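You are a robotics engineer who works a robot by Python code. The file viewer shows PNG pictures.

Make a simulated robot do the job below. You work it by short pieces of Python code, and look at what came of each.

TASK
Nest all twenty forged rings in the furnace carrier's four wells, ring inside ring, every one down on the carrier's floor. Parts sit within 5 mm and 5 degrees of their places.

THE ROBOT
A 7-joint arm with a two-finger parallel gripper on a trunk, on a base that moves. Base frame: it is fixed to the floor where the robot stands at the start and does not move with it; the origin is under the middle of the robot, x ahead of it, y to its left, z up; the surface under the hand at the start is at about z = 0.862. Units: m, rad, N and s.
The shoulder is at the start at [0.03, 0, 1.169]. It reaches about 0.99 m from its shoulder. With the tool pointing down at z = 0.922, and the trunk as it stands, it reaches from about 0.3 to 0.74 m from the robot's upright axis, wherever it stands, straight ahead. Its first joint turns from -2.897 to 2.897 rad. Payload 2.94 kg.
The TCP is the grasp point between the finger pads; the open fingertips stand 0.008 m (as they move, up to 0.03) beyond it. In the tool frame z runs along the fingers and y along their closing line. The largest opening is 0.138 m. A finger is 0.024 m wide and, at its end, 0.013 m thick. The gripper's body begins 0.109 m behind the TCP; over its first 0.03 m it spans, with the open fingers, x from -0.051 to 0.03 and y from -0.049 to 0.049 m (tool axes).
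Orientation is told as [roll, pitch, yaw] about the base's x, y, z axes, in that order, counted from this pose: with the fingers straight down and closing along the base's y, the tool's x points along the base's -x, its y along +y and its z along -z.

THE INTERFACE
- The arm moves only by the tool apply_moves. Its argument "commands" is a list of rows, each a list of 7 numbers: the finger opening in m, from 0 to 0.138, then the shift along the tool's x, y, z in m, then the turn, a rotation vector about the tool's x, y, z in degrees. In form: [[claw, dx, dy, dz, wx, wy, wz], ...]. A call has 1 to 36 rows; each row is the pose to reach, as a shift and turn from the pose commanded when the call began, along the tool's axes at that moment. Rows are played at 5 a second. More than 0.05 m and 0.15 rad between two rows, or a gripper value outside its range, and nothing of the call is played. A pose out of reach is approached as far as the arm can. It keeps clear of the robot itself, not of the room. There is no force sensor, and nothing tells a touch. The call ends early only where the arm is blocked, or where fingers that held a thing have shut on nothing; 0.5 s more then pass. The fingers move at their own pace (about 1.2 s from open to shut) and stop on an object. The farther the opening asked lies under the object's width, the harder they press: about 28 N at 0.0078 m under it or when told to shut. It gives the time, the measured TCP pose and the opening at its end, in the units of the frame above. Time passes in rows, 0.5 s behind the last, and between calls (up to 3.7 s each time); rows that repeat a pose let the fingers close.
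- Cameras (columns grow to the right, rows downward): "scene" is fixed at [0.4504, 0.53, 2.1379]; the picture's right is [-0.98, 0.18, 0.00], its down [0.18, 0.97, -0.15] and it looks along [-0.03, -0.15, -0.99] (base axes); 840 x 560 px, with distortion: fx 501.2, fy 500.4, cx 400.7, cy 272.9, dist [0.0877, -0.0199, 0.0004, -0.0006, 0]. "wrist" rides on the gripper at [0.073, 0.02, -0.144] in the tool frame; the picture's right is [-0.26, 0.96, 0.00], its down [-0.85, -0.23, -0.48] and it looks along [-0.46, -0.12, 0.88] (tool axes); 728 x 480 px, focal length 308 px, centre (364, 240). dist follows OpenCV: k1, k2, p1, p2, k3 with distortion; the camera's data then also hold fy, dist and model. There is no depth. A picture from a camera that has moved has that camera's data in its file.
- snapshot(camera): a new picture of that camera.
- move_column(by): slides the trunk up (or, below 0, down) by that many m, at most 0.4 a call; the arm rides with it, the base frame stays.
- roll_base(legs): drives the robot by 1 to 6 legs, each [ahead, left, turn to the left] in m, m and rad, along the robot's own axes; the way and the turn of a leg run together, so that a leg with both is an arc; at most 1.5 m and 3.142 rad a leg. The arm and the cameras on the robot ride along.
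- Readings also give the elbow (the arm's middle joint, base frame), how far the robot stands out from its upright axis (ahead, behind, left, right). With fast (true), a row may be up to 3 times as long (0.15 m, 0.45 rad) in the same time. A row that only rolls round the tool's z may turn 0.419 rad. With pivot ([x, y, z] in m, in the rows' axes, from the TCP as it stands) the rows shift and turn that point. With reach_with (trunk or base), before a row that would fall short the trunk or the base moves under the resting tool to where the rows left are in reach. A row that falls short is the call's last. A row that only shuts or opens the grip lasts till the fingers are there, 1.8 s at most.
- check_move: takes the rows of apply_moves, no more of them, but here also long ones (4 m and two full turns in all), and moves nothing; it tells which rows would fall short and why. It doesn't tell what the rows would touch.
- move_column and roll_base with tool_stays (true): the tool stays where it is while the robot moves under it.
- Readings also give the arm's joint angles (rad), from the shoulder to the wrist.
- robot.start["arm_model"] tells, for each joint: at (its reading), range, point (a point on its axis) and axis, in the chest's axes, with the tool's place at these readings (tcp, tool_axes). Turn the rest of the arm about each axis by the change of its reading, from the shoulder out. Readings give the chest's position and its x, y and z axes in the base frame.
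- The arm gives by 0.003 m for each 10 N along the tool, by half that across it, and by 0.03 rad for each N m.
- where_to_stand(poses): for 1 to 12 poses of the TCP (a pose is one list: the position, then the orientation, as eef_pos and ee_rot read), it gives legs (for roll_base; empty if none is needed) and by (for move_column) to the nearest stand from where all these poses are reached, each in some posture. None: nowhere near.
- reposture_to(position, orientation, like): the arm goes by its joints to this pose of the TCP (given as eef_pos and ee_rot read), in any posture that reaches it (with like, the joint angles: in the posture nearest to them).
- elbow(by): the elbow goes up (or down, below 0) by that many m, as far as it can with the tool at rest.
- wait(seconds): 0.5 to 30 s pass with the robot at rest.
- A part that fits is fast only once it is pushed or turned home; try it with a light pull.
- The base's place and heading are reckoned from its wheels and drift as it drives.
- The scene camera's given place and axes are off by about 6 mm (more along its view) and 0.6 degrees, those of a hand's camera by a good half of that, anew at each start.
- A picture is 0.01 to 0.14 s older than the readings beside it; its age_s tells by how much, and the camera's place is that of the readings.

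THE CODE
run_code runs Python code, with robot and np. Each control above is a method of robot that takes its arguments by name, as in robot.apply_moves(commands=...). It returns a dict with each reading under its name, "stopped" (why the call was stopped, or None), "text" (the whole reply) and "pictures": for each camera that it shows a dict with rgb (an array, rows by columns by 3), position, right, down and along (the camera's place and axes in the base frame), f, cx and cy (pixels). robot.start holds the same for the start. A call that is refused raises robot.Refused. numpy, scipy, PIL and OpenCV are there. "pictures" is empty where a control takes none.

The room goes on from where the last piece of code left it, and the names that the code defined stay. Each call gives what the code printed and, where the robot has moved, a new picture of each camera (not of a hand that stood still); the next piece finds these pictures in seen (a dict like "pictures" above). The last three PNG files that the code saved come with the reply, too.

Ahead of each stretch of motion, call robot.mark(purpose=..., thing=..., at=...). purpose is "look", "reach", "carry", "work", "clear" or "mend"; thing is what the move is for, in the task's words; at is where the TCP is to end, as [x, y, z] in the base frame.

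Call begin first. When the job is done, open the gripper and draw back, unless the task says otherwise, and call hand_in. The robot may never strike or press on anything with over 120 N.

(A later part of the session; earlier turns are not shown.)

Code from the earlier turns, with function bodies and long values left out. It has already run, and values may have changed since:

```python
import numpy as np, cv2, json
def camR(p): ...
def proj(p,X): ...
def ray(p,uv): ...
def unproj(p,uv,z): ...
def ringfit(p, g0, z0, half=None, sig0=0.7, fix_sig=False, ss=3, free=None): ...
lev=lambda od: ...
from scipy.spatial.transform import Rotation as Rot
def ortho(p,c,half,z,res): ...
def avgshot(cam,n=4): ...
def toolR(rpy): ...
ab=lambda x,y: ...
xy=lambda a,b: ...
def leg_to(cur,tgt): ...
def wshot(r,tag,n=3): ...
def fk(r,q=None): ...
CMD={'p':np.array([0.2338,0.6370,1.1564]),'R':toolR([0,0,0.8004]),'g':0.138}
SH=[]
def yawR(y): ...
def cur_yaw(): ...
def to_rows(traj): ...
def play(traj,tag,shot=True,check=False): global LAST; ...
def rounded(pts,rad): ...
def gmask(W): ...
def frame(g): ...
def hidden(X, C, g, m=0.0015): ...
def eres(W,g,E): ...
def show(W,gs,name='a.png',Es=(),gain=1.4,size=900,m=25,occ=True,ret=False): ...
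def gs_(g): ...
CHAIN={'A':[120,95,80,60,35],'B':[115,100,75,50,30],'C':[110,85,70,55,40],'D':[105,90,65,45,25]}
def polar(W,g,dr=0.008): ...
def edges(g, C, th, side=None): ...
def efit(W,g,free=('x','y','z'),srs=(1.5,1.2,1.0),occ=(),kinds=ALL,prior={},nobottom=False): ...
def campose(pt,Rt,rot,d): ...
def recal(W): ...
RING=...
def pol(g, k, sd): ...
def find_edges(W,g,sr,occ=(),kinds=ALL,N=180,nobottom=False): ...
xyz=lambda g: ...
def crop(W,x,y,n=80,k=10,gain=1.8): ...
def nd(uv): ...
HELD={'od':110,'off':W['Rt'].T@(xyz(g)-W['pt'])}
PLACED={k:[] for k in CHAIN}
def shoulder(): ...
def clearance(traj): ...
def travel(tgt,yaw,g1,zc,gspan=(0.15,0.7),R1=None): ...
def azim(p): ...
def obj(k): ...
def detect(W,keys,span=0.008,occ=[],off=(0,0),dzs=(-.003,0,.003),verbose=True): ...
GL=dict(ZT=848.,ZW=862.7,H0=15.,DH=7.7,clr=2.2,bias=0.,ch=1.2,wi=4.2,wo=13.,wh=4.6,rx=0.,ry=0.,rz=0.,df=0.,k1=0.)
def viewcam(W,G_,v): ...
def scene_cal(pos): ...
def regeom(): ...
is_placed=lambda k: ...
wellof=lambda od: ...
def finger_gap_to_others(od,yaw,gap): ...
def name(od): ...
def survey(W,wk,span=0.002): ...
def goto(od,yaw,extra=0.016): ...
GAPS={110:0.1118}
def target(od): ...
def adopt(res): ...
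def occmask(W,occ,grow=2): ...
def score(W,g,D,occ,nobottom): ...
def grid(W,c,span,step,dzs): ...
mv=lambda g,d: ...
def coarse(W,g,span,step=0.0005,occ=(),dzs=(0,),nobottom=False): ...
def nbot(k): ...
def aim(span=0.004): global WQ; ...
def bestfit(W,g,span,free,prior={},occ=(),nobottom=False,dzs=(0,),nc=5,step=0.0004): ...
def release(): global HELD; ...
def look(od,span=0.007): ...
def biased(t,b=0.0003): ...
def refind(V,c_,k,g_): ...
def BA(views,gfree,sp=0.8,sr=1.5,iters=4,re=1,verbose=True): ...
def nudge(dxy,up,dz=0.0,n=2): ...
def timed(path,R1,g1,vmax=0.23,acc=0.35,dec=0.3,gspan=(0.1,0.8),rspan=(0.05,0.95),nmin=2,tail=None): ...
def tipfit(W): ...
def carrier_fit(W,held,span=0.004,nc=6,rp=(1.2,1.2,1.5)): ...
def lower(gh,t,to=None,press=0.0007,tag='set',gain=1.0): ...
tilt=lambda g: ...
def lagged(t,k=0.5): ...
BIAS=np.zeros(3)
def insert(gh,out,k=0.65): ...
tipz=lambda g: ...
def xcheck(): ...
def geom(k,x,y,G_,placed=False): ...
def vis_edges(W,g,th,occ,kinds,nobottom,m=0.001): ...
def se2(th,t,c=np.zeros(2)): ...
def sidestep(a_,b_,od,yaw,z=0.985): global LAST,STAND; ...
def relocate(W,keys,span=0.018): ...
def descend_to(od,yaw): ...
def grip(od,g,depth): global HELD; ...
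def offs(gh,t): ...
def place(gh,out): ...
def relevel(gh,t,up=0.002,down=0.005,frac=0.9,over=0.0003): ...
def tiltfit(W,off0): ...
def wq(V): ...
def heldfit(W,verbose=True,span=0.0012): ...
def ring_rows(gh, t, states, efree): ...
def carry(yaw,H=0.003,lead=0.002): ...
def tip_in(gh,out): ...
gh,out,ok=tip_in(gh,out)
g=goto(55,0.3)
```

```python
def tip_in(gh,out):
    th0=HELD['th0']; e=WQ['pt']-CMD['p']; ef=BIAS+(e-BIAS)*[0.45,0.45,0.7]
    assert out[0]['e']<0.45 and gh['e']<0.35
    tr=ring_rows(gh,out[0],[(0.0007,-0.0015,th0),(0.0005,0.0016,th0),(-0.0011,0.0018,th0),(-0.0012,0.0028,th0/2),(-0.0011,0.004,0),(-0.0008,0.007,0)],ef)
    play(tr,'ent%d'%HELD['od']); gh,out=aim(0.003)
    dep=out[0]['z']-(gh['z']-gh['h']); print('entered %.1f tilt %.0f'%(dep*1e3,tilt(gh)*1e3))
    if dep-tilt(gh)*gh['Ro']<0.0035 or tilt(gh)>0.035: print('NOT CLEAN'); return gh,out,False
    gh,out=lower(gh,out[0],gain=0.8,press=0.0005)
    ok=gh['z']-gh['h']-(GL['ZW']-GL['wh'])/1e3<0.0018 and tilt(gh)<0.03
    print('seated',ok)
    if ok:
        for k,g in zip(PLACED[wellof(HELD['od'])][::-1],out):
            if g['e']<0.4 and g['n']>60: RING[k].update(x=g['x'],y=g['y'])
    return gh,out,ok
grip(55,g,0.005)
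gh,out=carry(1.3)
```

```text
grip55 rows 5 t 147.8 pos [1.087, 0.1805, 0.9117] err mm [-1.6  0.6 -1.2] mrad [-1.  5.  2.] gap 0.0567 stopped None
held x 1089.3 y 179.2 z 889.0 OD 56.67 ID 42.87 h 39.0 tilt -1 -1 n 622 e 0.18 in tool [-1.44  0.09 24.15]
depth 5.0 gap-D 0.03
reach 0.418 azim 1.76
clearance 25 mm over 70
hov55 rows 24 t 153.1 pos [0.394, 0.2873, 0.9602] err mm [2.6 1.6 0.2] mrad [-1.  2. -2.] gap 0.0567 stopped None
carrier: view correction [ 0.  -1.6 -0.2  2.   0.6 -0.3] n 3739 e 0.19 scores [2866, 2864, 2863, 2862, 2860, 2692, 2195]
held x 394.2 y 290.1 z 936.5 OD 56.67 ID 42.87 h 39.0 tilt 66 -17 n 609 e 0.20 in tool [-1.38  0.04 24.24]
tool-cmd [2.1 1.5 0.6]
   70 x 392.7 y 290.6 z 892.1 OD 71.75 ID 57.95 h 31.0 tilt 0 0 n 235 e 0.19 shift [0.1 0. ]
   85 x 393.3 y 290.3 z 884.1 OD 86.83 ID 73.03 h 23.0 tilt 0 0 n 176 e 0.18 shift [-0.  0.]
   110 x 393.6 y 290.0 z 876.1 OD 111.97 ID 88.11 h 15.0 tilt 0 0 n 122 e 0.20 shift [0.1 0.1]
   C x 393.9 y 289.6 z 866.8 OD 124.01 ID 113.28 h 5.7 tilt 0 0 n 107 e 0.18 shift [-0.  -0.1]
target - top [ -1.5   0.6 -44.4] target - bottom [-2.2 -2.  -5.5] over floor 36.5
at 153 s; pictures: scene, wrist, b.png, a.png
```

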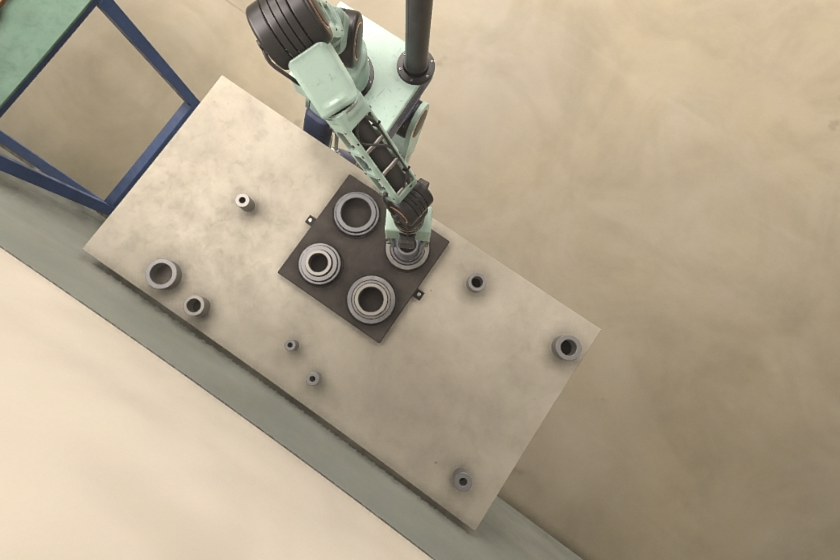

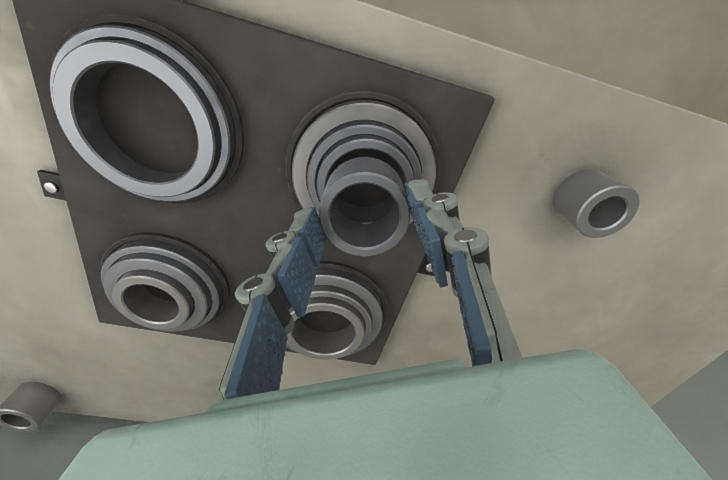

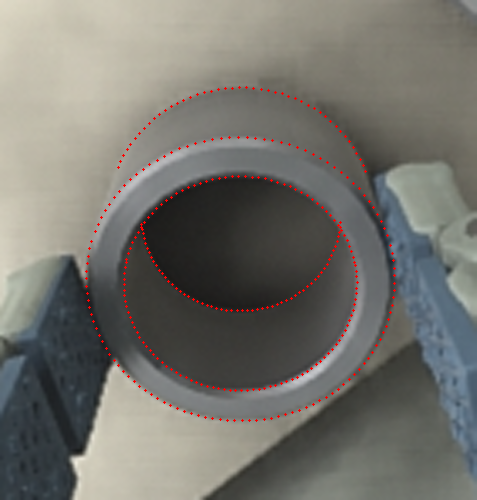

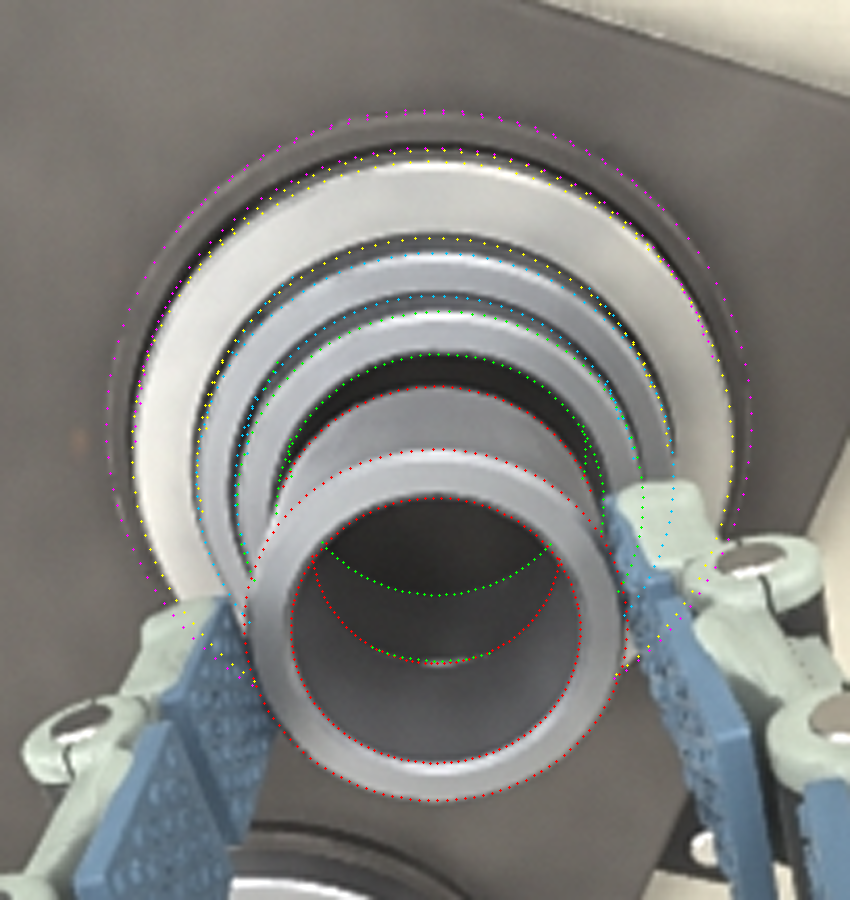

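```python
def tip_in(gh,out,keep=0.3):
    th0=HELD['th0']; e=WQ['pt']-CMD['p']; ef=BIAS+(e-BIAS)*[keep,keep,0.8]
    assert out[0]['e']<0.45 and gh['e']<0.35
    tr=ring_rows(gh,out[0],[(0.0007,-0.0015,th0),(0.0005,0.0016,th0),(-0.0011,0.0018,th0),(-0.0012,0.0028,th0/2),(-0.0011,0.004,0),(-0.0008,0.007,0)],ef)
    play(tr,'ent%d'%HELD['od']); gh,out=aim(0.003)
    dep=out[0]['z']-(gh['z']-gh['h']); print('entered %.1f tilt %.0f'%(dep*1e3,tilt(gh)*1e3))
    if dep-tilt(gh)*gh['Ro']<0.0035 or tilt(gh)>0.03: print('NOT CLEAN'); return gh,out,False
    return finish(gh,out)
def finish(gh,out):
    gh,out=lower(gh,out[0],gain=0.8,press=0.0005)
    ok=gh['z']-gh['h']-(GL['ZW']-GL['wh'])/1e3<0.0018 and tilt(gh)<0.03
    print('seated',ok)
    if ok:
        for k,g in zip(PLACED[wellof(HELD['od'])][::-1],out):
            if g['e']<0.4 and g['n']>60: RING[k].update(x=g['x'],y=g['y'])
    return gh,out,ok
gh,out,ok=tip_in(gh,out)
if ok:
    release(); g=goto(75,0.9)
```

```text
now: out 2.5 depth -5.5 tilt 68
[[-0.6, -0.5, -3.9], [-0.6, -0.7, -7.0], [-1.1, -2.2, -7.2], [-0.5, -0.2, -8.0], [0.1, 2.1, -9.1], [0.2, 2.4, -12.1]]
ent55 rows 6 t 154.7 pos [0.3926, 0.2887, 0.9486] err mm [1.  0.6 0.8] mrad [-2.  6. -2.] gap 0.0567 stopped None
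carrier: view correction [-0.1 -0.3  0.7  1.6  0.3  0.5] n 3729 e 0.19 scores [2819, 2818, 2818, 2813, 2610, 2250, 2004]
held x 393.0 y 291.3 z 924.6 OD 56.67 ID 42.87 h 39.0 tilt 4 2 n 606 e 0.17 in tool [-1.48  0.03 24.41]
tool-cmd [1.1 1.8 1.2]
   70 x 392.8 y 290.8 z 892.1 OD 71.75 ID 57.95 h 31.0 tilt 0 0 n 205 e 0.19 shift [0.2 0.2]
   85 x 393.3 y 290.3 z 884.1 OD 86.83 ID 73.03 h 23.0 tilt 0 0 n 156 e 0.18 shift [-0.1  0. ]
   110 x 393.5 y 290.0 z 876.1 OD 111.97 ID 88.11 h 15.0 tilt 0 0 n 109 e 0.18 shift [0.1 0.1]
   C x 393.9 y 289.5 z 866.8 OD 124.01 ID 113.28 h 5.7 tilt 0 0 n 104 e 0.16 shift [ 0.  -0.2]
target - top [ -0.2  -0.5 -32.6] target - bottom [-0.1 -0.6  6.5] over floor 24.6
entered 6.5 tilt 5
set55 rows 4 t 156.0 pos [0.392, 0.2892, 0.925] err mm [0.5 1.6 2.2] mrad [ 1.  1. -2.] gap 0.0567 stopped None
carrier: view correction [-1.3 -0.2  0.1  3.9 -1.4  1. ] n 3821 e 0.20 scores [2842, 2840, 2839, 2838, 2833, 2501, 1869]
held x 392.0 y 290.7 z 900.7 OD 56.67 ID 42.87 h 39.0 tilt 3 1 n 592 e 0.18 in tool [-1.38  0.04 24.27]
tool-cmd [0.2 1.6 2.1]
   70 x 392.7 y 290.9 z 892.1 OD 71.75 ID 57.95 h 31.0 tilt 0 0 n 216 e 0.19 shift [0.1 0.2]
   85 x 393.2 y 290.3 z 884.1 OD 86.83 ID 73.03 h 23.0 tilt 0 0 n 198 e 0.19 shift [-0.1  0. ]
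   110 x 393.5 y 289.9 z 876.1 OD 111.97 ID 88.11 h 15.0 tilt 0 0 n 186 e 0.20 shift [0.1 0. ]
   C x 393.9 y 289.4 z 866.8 OD 124.01 ID 113.28 h 5.7 tilt 0 0 n 137 e 0.17 shift [-0.  -0.2]
target - top [ 0.7  0.2 -8.6] target - bottom [ 0.8  0.  30.4] over floor 0.6
seated True
open55 rows 1 t 156.5 pos [0.3911, 0.2902, 0.9236] err mm [-0.4  2.6  0.8] mrad [ 1.  1. -2.] gap 0.0701 stopped None
carrier: view correction [-0.6  0.4 -0.5  0.7 -0.8 -0.1] n 3972 e 0.19 scores [3056, 3055, 3054, 3053, 3051, 2923, 2521]
released x 391.9 y 290.9 z 900.9 OD 56.67 ID 42.87 h 39.0 tilt -1 0 n 575 e 0.18 dz 0.8 off well centre [-1.9  1.2]
reach 0.645 azim 0.59 finger room 29 mm
clearance 12 mm over 55
pre75 rows 19 t 160.7 pos [1.0112, 0.2384, 0.9212] err mm [ 1.7 -0.1 -2. ] mrad [1. 0. 3.] gap 0.0933 stopped None
ring x 1010.4 y 239.2 z 880.6 OD 76.78 ID 52.93 h 31.0 tilt 0 0 n 568 e 0.18 vs model [0.9 0.8 0.8] vs tool [ -2.3   0.8 -41.3] cam-cmd [ 3.2 -0.  -1.3]
free x 1010.7 y 239.3 z 878.8 OD 76.78 ID 54.14 h 31.4 tilt 0 0 n 625 e 0.22
at 161 s; pictures: scene, wrist, b.png, a.png
```

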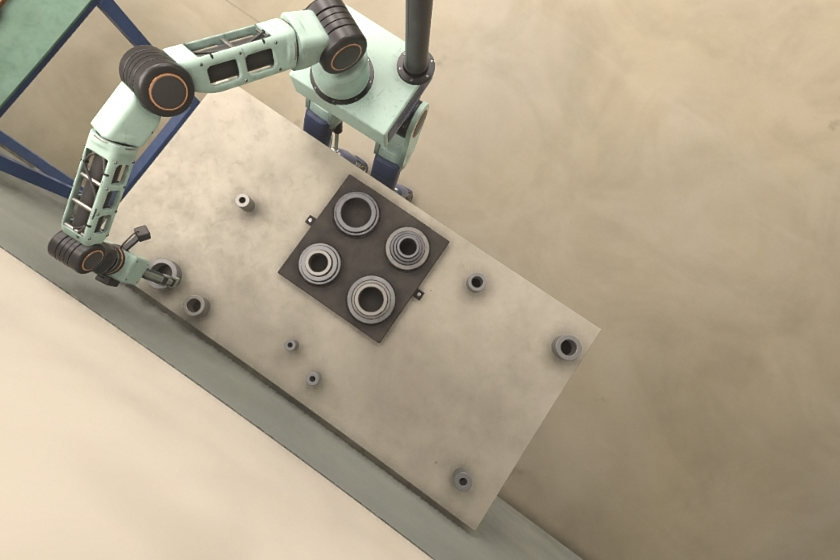

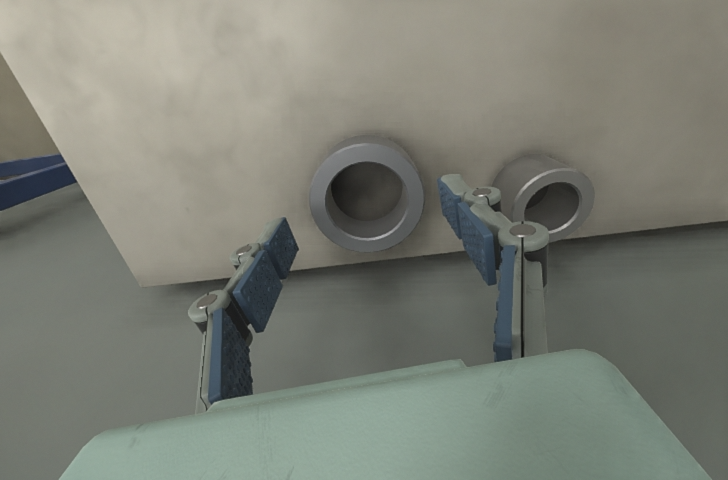

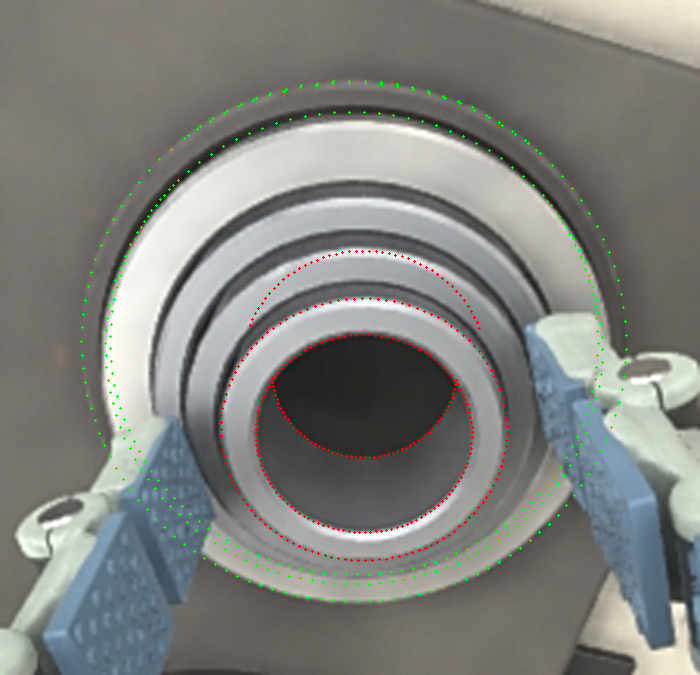

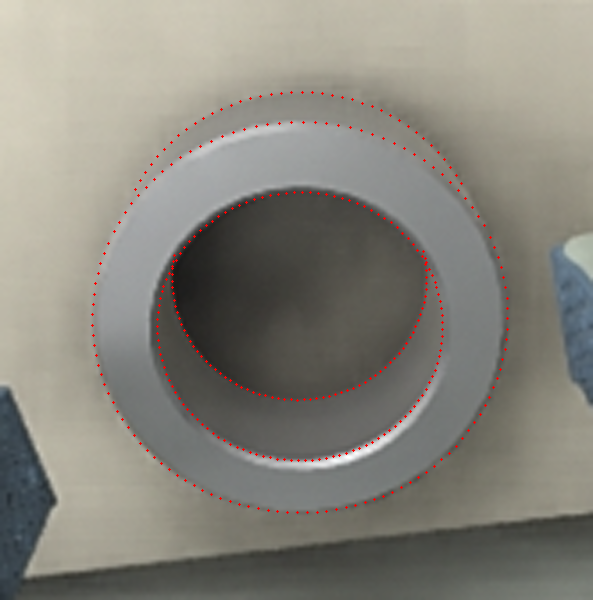

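```python
def goto(od,yaw,extra=0.016):
    g=RING[od]; gap=min(0.138,2*g['Ro']+extra)
    print('reach %.3f azim %.2f finger room %.0f mm'%(np.linalg.norm((xyz(g)-shoulder())[:2]),azim(xyz(g)),finger_gap_to_others(od,yaw,gap)*1e3))
    assert finger_gap_to_others(od,yaw,gap)>0.008
    tgt=xyz(g)+[0,0,0.018+tipz(gap)]
    tr=travel(tgt,yaw,gap,max(0.975,CMD['p'][2]+0.055),gspan=(0.12,0.7))
    robot.mark(purpose='reach',thing=name(od),at=(xyz(g)+[0,0,tipz(2*g['Ro'])-0.005]).tolist())
    play(tr,'pre%d'%od,check=True)
    return look(od)
grip(75,g,0.0049)
gh,out=carry(1.15)
```

```text
grip75 rows 4 t 162.4 pos [1.0083, 0.238, 0.9004] err mm [ 0.3 -1.3 -2.4] mrad [1. 0. 3.] gap 0.0767 stopped None
held x 1009.8 y 239.2 z 879.6 OD 76.78 ID 52.93 h 31.0 tilt -1 1 n 588 e 0.18 in tool [-0.03  0.09 20.92]
depth 5.6 gap-D -0.08
reach 0.296 azim 1.46
clearance 27 mm over 100
hov75 rows 20 t 166.7 pos [0.5051, 0.1741, 0.9405] err mm [ 0.3  0.5 -0.4] mrad [ 2.  1. -3.] gap 0.0767 stopped None
carrier: view correction [-0.7  0.1 -0.3 -0.2 -2.  -0.7] n 3603 e 0.19 scores [2752, 2751, 2751, 2750, 2750, 2750, 2302]
held x 505.3 y 175.2 z 920.1 OD 76.78 ID 52.93 h 31.0 tilt 43 -21 n 601 e 0.18 in tool [1.000e-02 7.000e-02 2.108e+01]
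tool-cmd [0.1 0.5 0.2]
   100 x 505.4 y 175.4 z 884.1 OD 101.91 ID 78.06 h 23.0 tilt 0 0 n 205 e 0.19 shift [-0.1  0. ]
   115 x 505.4 y 175.5 z 876.1 OD 116.99 ID 103.19 h 15.0 tilt 0 0 n 144 e 0.19 shift [0.2 0. ]
   B x 505.7 y 175.3 z 866.8 OD 129.04 ID 118.31 h 5.7 tilt 0 0 n 104 e 0.17 shift [-0.1  0.2]
target - top [  0.2   0.3 -36. ] target - bottom [-0.5 -1.1 -5. ] over floor 28.0
at 167 s; pictures: scene, wrist, b.png, a.png
```

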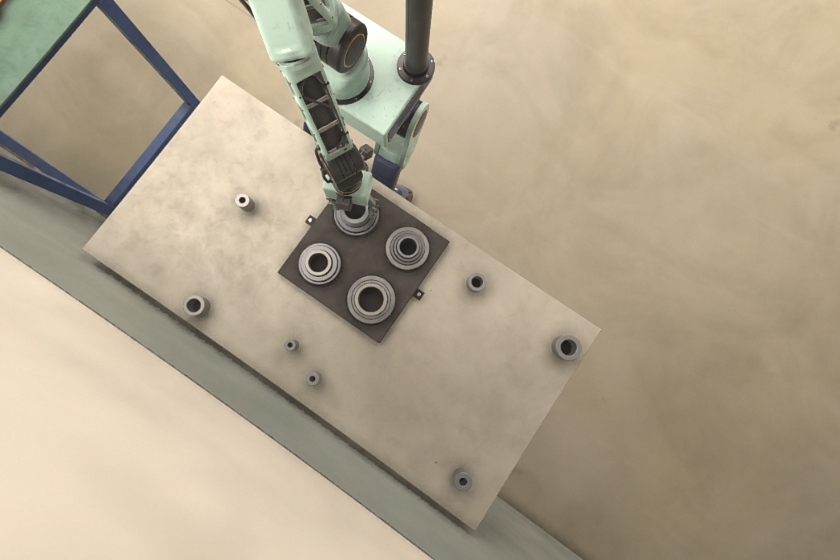

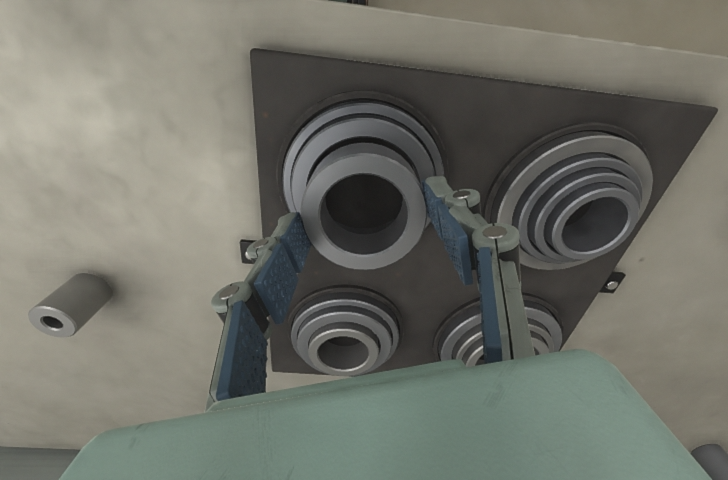

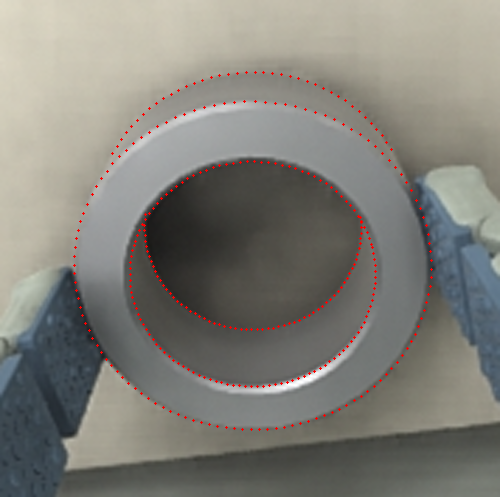

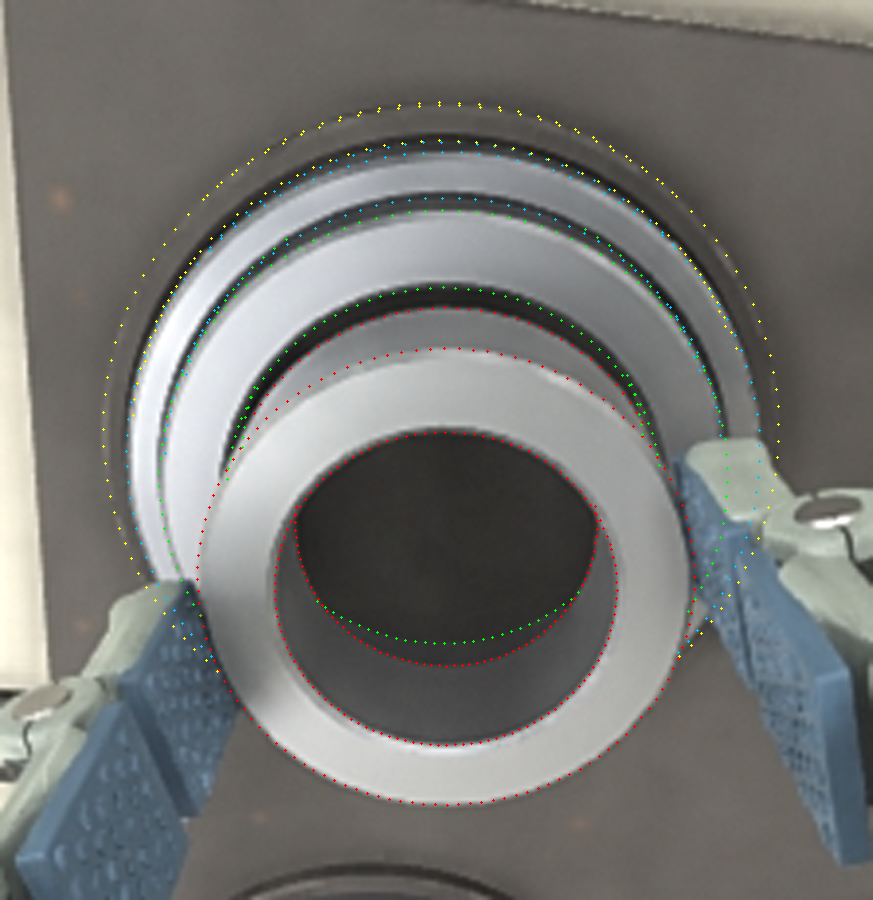

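```python
gh,out,ok=tip_in(gh,out,0.5)
if ok:
    release(); g=goto(50,0.9)
```

```text
now: out 1.2 depth -5.0 tilt 48
[[-0.2, -0.4, -3.5], [-0.3, -0.5, -6.6], [-1.0, -2.0, -6.8], [-0.5, -0.8, -7.7], [0.1, 0.5, -8.9], [0.3, 0.8, -11.9]]
ent75 rows 6 t 168.4 pos [0.5052, 0.1751, 0.9299] err mm [0.1 0.7 0.9] mrad [ 0.  4. -3.] gap 0.0767 stopped None
carrier: view correction [-1.  -0.5 -0.  -1.2 -2.4 -1. ] n 3228 e 0.20 scores [2475, 2474, 2473, 2473, 2471, 2470, 2447]
held x 505.3 y 175.4 z 908.4 OD 76.78 ID 52.93 h 31.0 tilt 2 -3 n 611 e 0.18 in tool [-0.05  0.06 21.24]
tool-cmd [0.3 0.9 0.6]
   100 x 505.5 y 175.3 z 884.1 OD 101.91 ID 78.06 h 23.0 tilt 0 0 n 174 e 0.17 shift [ 0.  -0.1]
   115 x 505.4 y 175.5 z 876.1 OD 116.99 ID 103.19 h 15.0 tilt 0 0 n 146 e 0.19 shift [0.1 0.1]
   B x 505.7 y 175.3 z 866.8 OD 129.04 ID 118.31 h 5.7 tilt 0 0 n 111 e 0.03 shift [-0.1  0.2]
target - top [  0.3  -0.1 -24.3] target - bottom [ 0.2 -0.1  6.7] over floor 16.3
entered 6.7 tilt 4
set75 rows 3 t 169.8 pos [0.5047, 0.1754, 0.9128] err mm [-0.5  1.1  0.6] mrad [ 0.  4. -3.] gap 0.0767 stopped None
carrier: view correction [-0.5 -0.   0.4  0.3 -2.4 -1.2] n 2989 e 0.20 scores [2349, 2346, 2344, 2344, 2343, 2343, 2332]
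held x 504.9 y 175.8 z 892.4 OD 76.78 ID 52.93 h 31.0 tilt -2 -2 n 579 e 0.19 in tool [ 0.05  0.07 21.01]
tool-cmd [-0.2  1.4  1.2]
   100 x 505.5 y 175.4 z 884.1 OD 101.91 ID 78.06 h 23.0 tilt 0 0 n 223 e 0.19 shift [ 0.  -0.1]
   115 x 505.4 y 175.5 z 876.1 OD 116.99 ID 103.19 h 15.0 tilt 0 0 n 158 e 0.20 shift [0.2 0.1]
   B x 505.7 y 175.3 z 866.8 OD 129.04 ID 118.31 h 5.7 tilt 0 0 n 139 e 0.18 shift [-0.1  0.1]
target - top [ 0.6 -0.4 -8.3] target - bottom [ 0.6 -0.4 22.7] over floor 0.3
seated True
open75 rows 1 t 170.4 pos [0.5058, 0.1764, 0.9109] err mm [ 0.6  2.1 -1.3] mrad [-1.  2. -3.] gap 0.0913 stopped None
carrier: view correction [-0.3 -1.   0.6 -0.5 -1.6 -2.1] n 2876 e 0.20 scores [2253, 2253, 2252, 2252, 2251, 2228, 1602]
released x 505.0 y 175.9 z 892.5 OD 76.78 ID 52.93 h 31.0 tilt -2 1 n 562 e 0.18 dz 0.4 off well centre [-0.8  0.8]
reach 0.652 azim 0.77 finger room 196 mm
clearance 30 mm over 75
pre50 rows 16 t 174.1 pos [0.9389, 0.3337, 0.931] err mm [-0.1 -0.2 -2.7] mrad [-3.  2. -2.] gap 0.0674 stopped None
ring x 938.6 y 334.2 z 889.1 OD 51.65 ID 32.82 h 39.0 tilt 0 0 n 597 e 0.16 vs model [-0.4  0.3  1.4] vs tool [ -1.1   0.6 -42.8] cam-cmd [ 0.7 -0.3 -1.8]
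free x 939.0 y 334.4 z 887.3 OD 51.65 ID 33.55 h 39.5 tilt 0 0 n 607 e 0.22
at 174 s; pictures: scene, wrist, b.png, a.png
```

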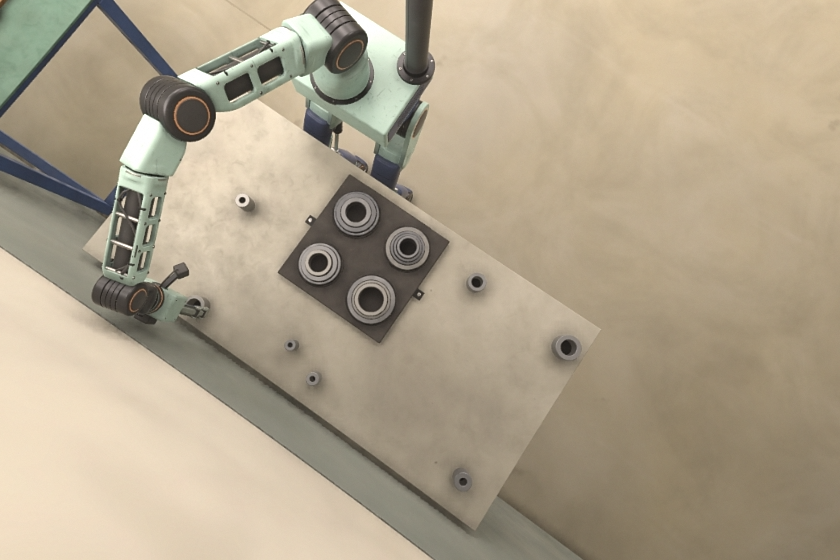

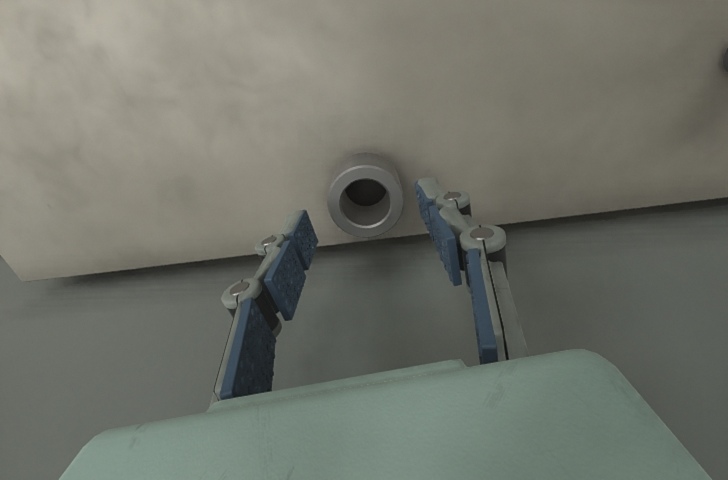

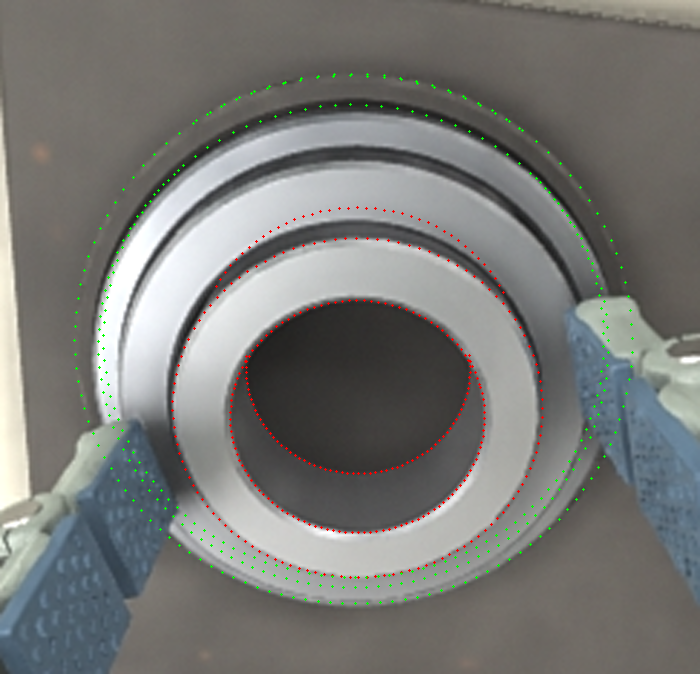

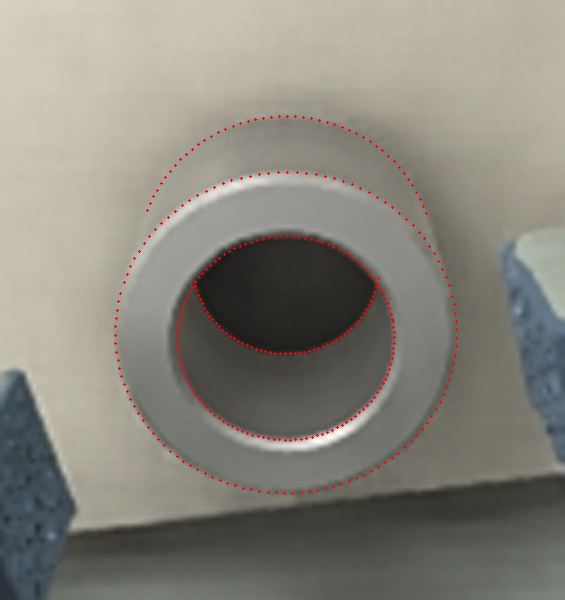

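```python
print({k:round(v*1e3-k,1) for k,v in GAPS.items()})
GL.update(sc=0.,bias=1.98,clr=3.2,wi=3.3,wo=14.03); regeom()
BIAS=np.array([0.0001,0.0004,0.0003])
g=look(50,0.003)
grip(50,g,0.0047)
gh,out=carry(1.15)
```

```text
{110: 1.8, 115: 2.0, 105: 1.9, 120: 1.8, 85: 1.6, 90: 1.3, 65: 1.5, 95: 1.6, 100: 2.0, 70: 1.6, 80: 1.6, 55: 1.7, 75: 1.7}
ring x 939.0 y 334.5 z 887.5 OD 51.98 ID 33.20 h 39.0 tilt 0 0 n 603 e 0.19 vs model [ 0.   0.6 -0.2] vs tool [ -0.6   0.9 -44.3] cam-cmd [ 0.7 -0.3 -1.8]
free x 939.6 y 334.8 z 885.3 OD 51.98 ID 34.00 h 39.8 tilt 0 0 n 609 e 0.24
grip50 rows 4 t 175.7 pos [0.9372, 0.3352, 0.9117] err mm [-1.1  0.7 -1.5] mrad [-3.  2. -2.] gap 0.0516 stopped None
held x 940.0 y 334.9 z 886.7 OD 51.98 ID 33.20 h 39.0 tilt -2 3 n 622 e 0.18 in tool [-1.18  0.05 23.87]
depth 5.7 gap-D -0.38
reach 0.297 azim 1.46
clearance 26 mm over 75
hov50 rows 19 t 179.8 pos [0.5035, 0.1716, 0.9585] err mm [ 0.6  0.8 -0.9] mrad [-5.  6. -1.] gap 0.0516 stopped None
carrier: view correction [-2.4 -1.1 -0.  -0.7 -0.7  0.3] n 3921 e 0.21 scores [2894, 2894, 2894, 2892, 2890, 2862, 1416]
held x 504.2 y 174.0 z 935.8 OD 51.98 ID 33.20 h 39.0 tilt 67 -28 n 634 e 0.18 in tool [-1.21  0.06 24.12]
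tool-cmd [0.2 0.4 0.4]
   75 x 505.2 y 176.0 z 892.1 OD 76.98 ID 53.20 h 31.0 tilt 0 0 n 219 e 0.36 shift [ 0.1 -0. ]
   100 x 505.5 y 175.4 z 884.1 OD 101.98 ID 78.20 h 23.0 tilt 0 0 n 173 e 0.19 shift [-0.1  0.1]
   115 x 505.4 y 175.4 z 876.1 OD 116.98 ID 103.20 h 15.0 tilt 0 0 n 140 e 0.32 shift [ 0.  -0.1]
   B x 505.7 y 175.3 z 866.8 OD 129.03 ID 118.30 h 5.7 tilt 0 0 n 99 e 0.17 shift [-0.1  0.2]
target - top [  1.    2.1 -43.7] target - bottom [-0.1 -0.6 -4.8] over floor 35.8
at 180 s; pictures: scene, wrist, b.png, a.png
```

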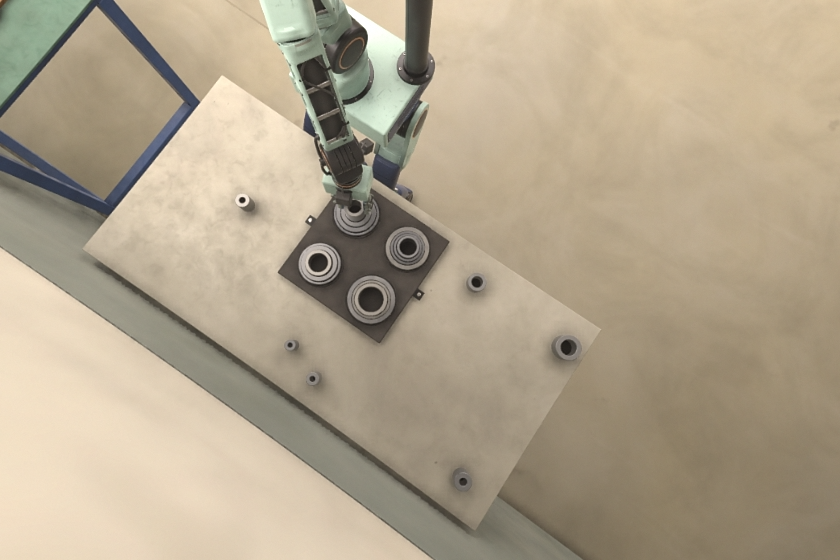

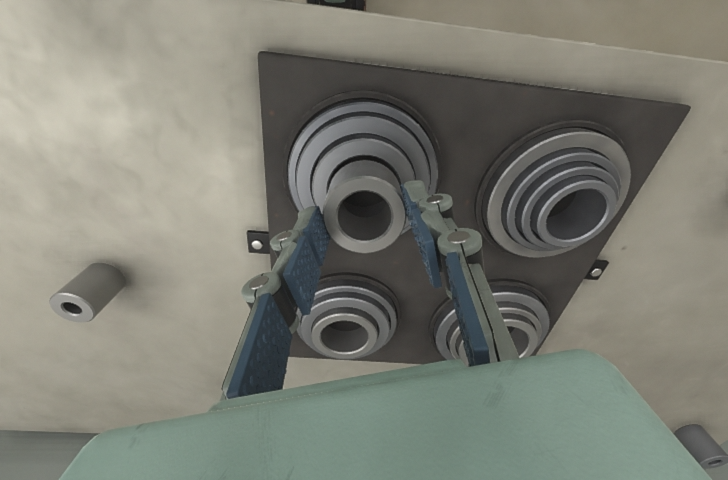

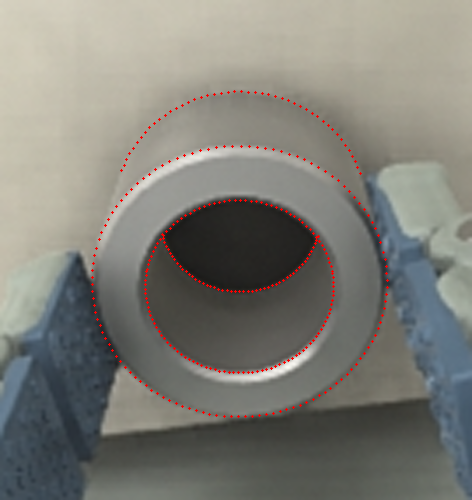

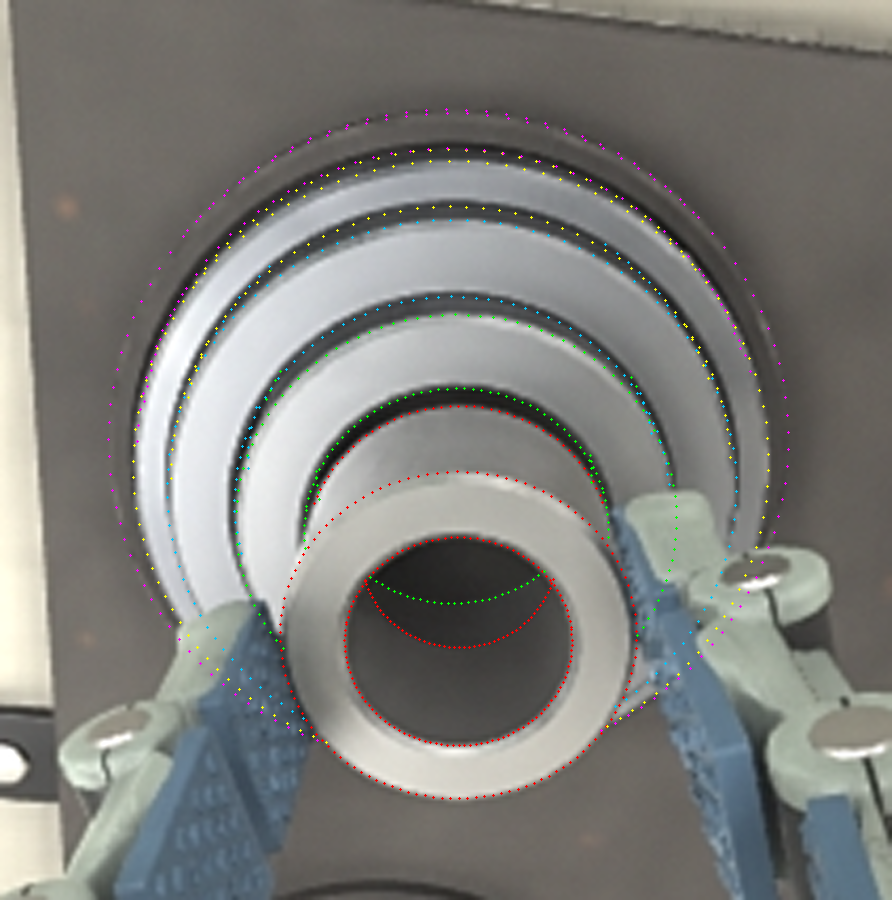

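```python
gh,out,ok=tip_in(gh,out,0.5)
if ok:
    release(); g=goto(45,1.45)
```

```text
now: out 0.5 depth -4.8 tilt 73
[[0.1, -0.2, -3.3], [0.0, -0.4, -6.4], [-0.6, -1.8, -6.6], [0.3, 0.3, -7.4], [1.4, 2.6, -8.6], [1.5, 2.9, -11.6]]
ent50 rows 6 t 181.5 pos [0.5047, 0.1741, 0.9472] err mm [ 0.3  0.4 -0.6] mrad [ 2. -2. -3.] gap 0.0516 stopped None
carrier: view correction [-0.9 -0.6 -0.1  1.6 -2.6 -0.3] n 3668 e 0.19 scores [2764, 2762, 2761, 2759, 2758, 2758, 2732]
held x 505.2 y 175.0 z 924.2 OD 51.98 ID 33.20 h 39.0 tilt 20 -10 n 632 e 0.19 in tool [-1.16  0.05 24.16]
tool-cmd [0.3 0.1 0.6]
   75 x 505.2 y 175.9 z 892.1 OD 76.98 ID 53.20 h 31.0 tilt 0 0 n 176 e 0.17 shift [ 0.1 -0.2]
   100 x 505.5 y 175.4 z 884.1 OD 101.98 ID 78.20 h 23.0 tilt 0 0 n 165 e 0.20 shift [-0.   0.1]
   115 x 505.6 y 175.4 z 876.1 OD 116.98 ID 103.20 h 15.0 tilt 0 0 n 145 e 0.20 shift [ 0.2 -0.1]
   B x 505.7 y 175.3 z 866.8 OD 129.03 ID 118.30 h 5.7 tilt 0 0 n 100 e 0.16 shift [-0.1  0.2]
target - top [ -0.    0.8 -32.1] target - bottom [-0.4  0.   6.9] over floor 24.2
entered 6.9 tilt 23
set50 rows 4 t 182.7 pos [0.5041, 0.1734, 0.9237] err mm [-0.2 -0.7  0.6] mrad [ 2. -2. -3.] gap 0.0516 stopped None
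carrier: view correction [-0.2  0.2 -0.   1.4 -0.9 -0.6] n 3444 e 0.19 scores [2630, 2629, 2628, 2628, 2627, 2625, 2392]
held x 504.8 y 175.8 z 899.6 OD 51.98 ID 33.20 h 39.0 tilt 2 2 n 567 e 0.22 in tool [-1.250e+00  2.000e-02  2.423e+01]
tool-cmd [0.  0.4 0.7]
   75 x 505.1 y 175.9 z 892.1 OD 76.98 ID 53.20 h 31.0 tilt 0 0 n 227 e 0.19 shift [ 0.  -0.1]
   100 x 505.6 y 175.4 z 884.1 OD 101.98 ID 78.20 h 23.0 tilt 0 0 n 210 e 0.19 shift [0.  0.1]
   115 x 505.5 y 175.5 z 876.1 OD 116.98 ID 103.20 h 15.0 tilt 0 0 n 158 e 0.22 shift [ 0.1 -0. ]
   B x 505.8 y 175.3 z 866.8 OD 129.03 ID 118.30 h 5.7 tilt 0 0 n 134 e 0.16 shift [-0.   0.1]
target - top [ 0.3  0.1 -7.6] target - bottom [ 0.4  0.  31.4] over floor -0.4
seated True
open50 rows 1 t 183.2 pos [0.5043, 0.1733, 0.9236] err mm [ 0.  -0.8  0.5] mrad [ 2. -2. -3.] gap 0.0658 stopped None
carrier: view correction [ 0.9 -0.5  0.2 -0.4 -1.1 -0.7] n 3468 e 0.19 scores [2657, 2655, 2655, 2654, 2653, 2653, 2630]
released x 504.9 y 175.3 z 899.7 OD 51.98 ID 33.20 h 39.0 tilt -2 3 n 552 e 0.18 dz -0.3 off well centre [-1.   0.1]
reach 0.580 azim 1.98 finger room 94 mm
clearance 24 mm over 50
pre45 rows 13 t 186.2 pos [0.2368, 0.4119, 0.9336] err mm [-2.8  0.2 -0.6] mrad [ 1. -1. -6.] gap 0.0632 stopped None
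ring x 238.8 y 410.6 z 887.5 OD 46.98 ID 28.20 h 39.0 tilt 0 0 n 612 e 0.18 vs model [-0.8 -1.2 -0.3] vs tool [  1.1  -1.6 -46.2] cam-cmd [-1.9  0.4 -0.6]
free x 238.8 y 410.6 z 887.4 OD 46.98 ID 28.26 h 39.6 tilt 0 0 n 611 e 0.18
at 186 s; pictures: scene, wrist, b.png, a.png
```

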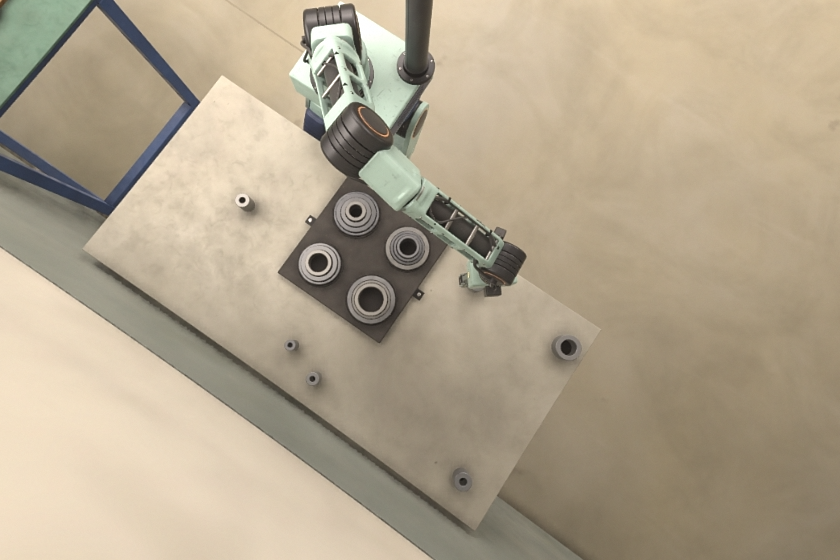

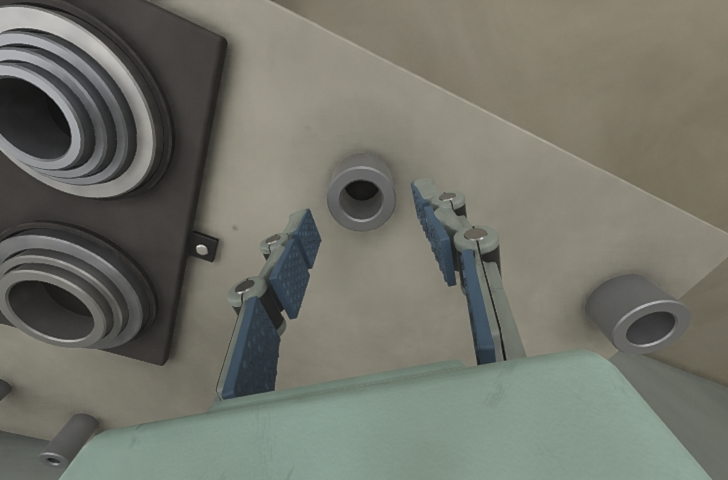

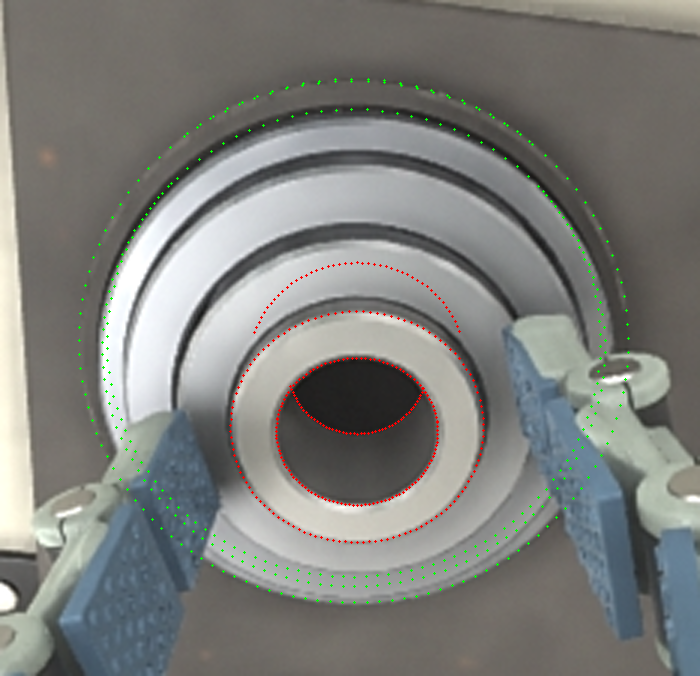

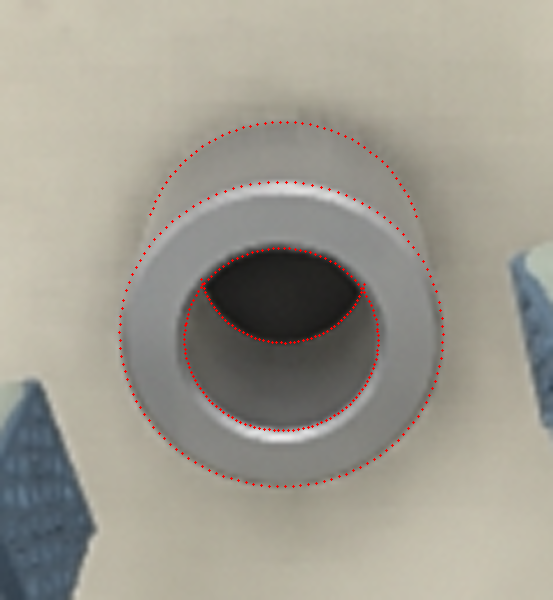

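```python
grip(45,g,0.005)
gh,out=carry(1.1,lead=0.0018)
```

```text
grip45 rows 4 t 187.8 pos [0.2387, 0.4109, 0.9119] err mm [-1.   0.9 -0.7] mrad [ 1.  1. -4.] gap 0.0464 stopped None
held x 238.3 y 411.2 z 887.4 OD 46.98 ID 28.20 h 39.0 tilt -1 -0 n 614 e 0.18 in tool [1.000e-02 4.000e-02 2.398e+01]
depth 5.9 gap-D -0.58
reach 0.433 azim 1.22
clearance 25 mm over 65
hov45 rows 17 t 191.5 pos [0.6196, 0.2852, 0.9597] err mm [-0.   2.4  0.3] mrad [3. 1. 1.] gap 0.0464 stopped None
carrier: view correction [-1.   0.5  0.4  0.4  0.2 -2.2] n 2127 e 0.21 scores [1562, 1561, 1560, 1560, 1559, 1235, 1229]
held x 619.6 y 285.4 z 935.7 OD 46.98 ID 28.20 h 39.0 tilt 63 -32 n 540 e 0.18 in tool [2.000e-02 7.000e-02 2.419e+01]
tool-cmd [-0.7  1.   0.4]
   65 x 621.6 y 286.9 z 892.1 OD 66.98 ID 48.20 h 31.0 tilt 0 0 n 231 e 0.33 shift [0.1 0.1]
   90 x 620.9 y 287.1 z 884.1 OD 91.98 ID 68.20 h 23.0 tilt 0 0 n 156 e 0.19 shift [ 0.1 -0.1]
   105 x 620.6 y 287.2 z 876.1 OD 106.98 ID 93.20 h 15.0 tilt 0 0 n 129 e 0.22 shift [ 0.1 -0.2]
   D x 620.2 y 287.3 z 866.8 OD 119.03 ID 108.30 h 5.7 tilt 0 0 n 103 e 0.17 shift [-0.   0.2]
target - top [  2.    1.5 -43.6] target - bottom [ 0.7 -1.  -4.7] over floor 35.7
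at 191 s; pictures: scene, wrist, b.png, a.png
```

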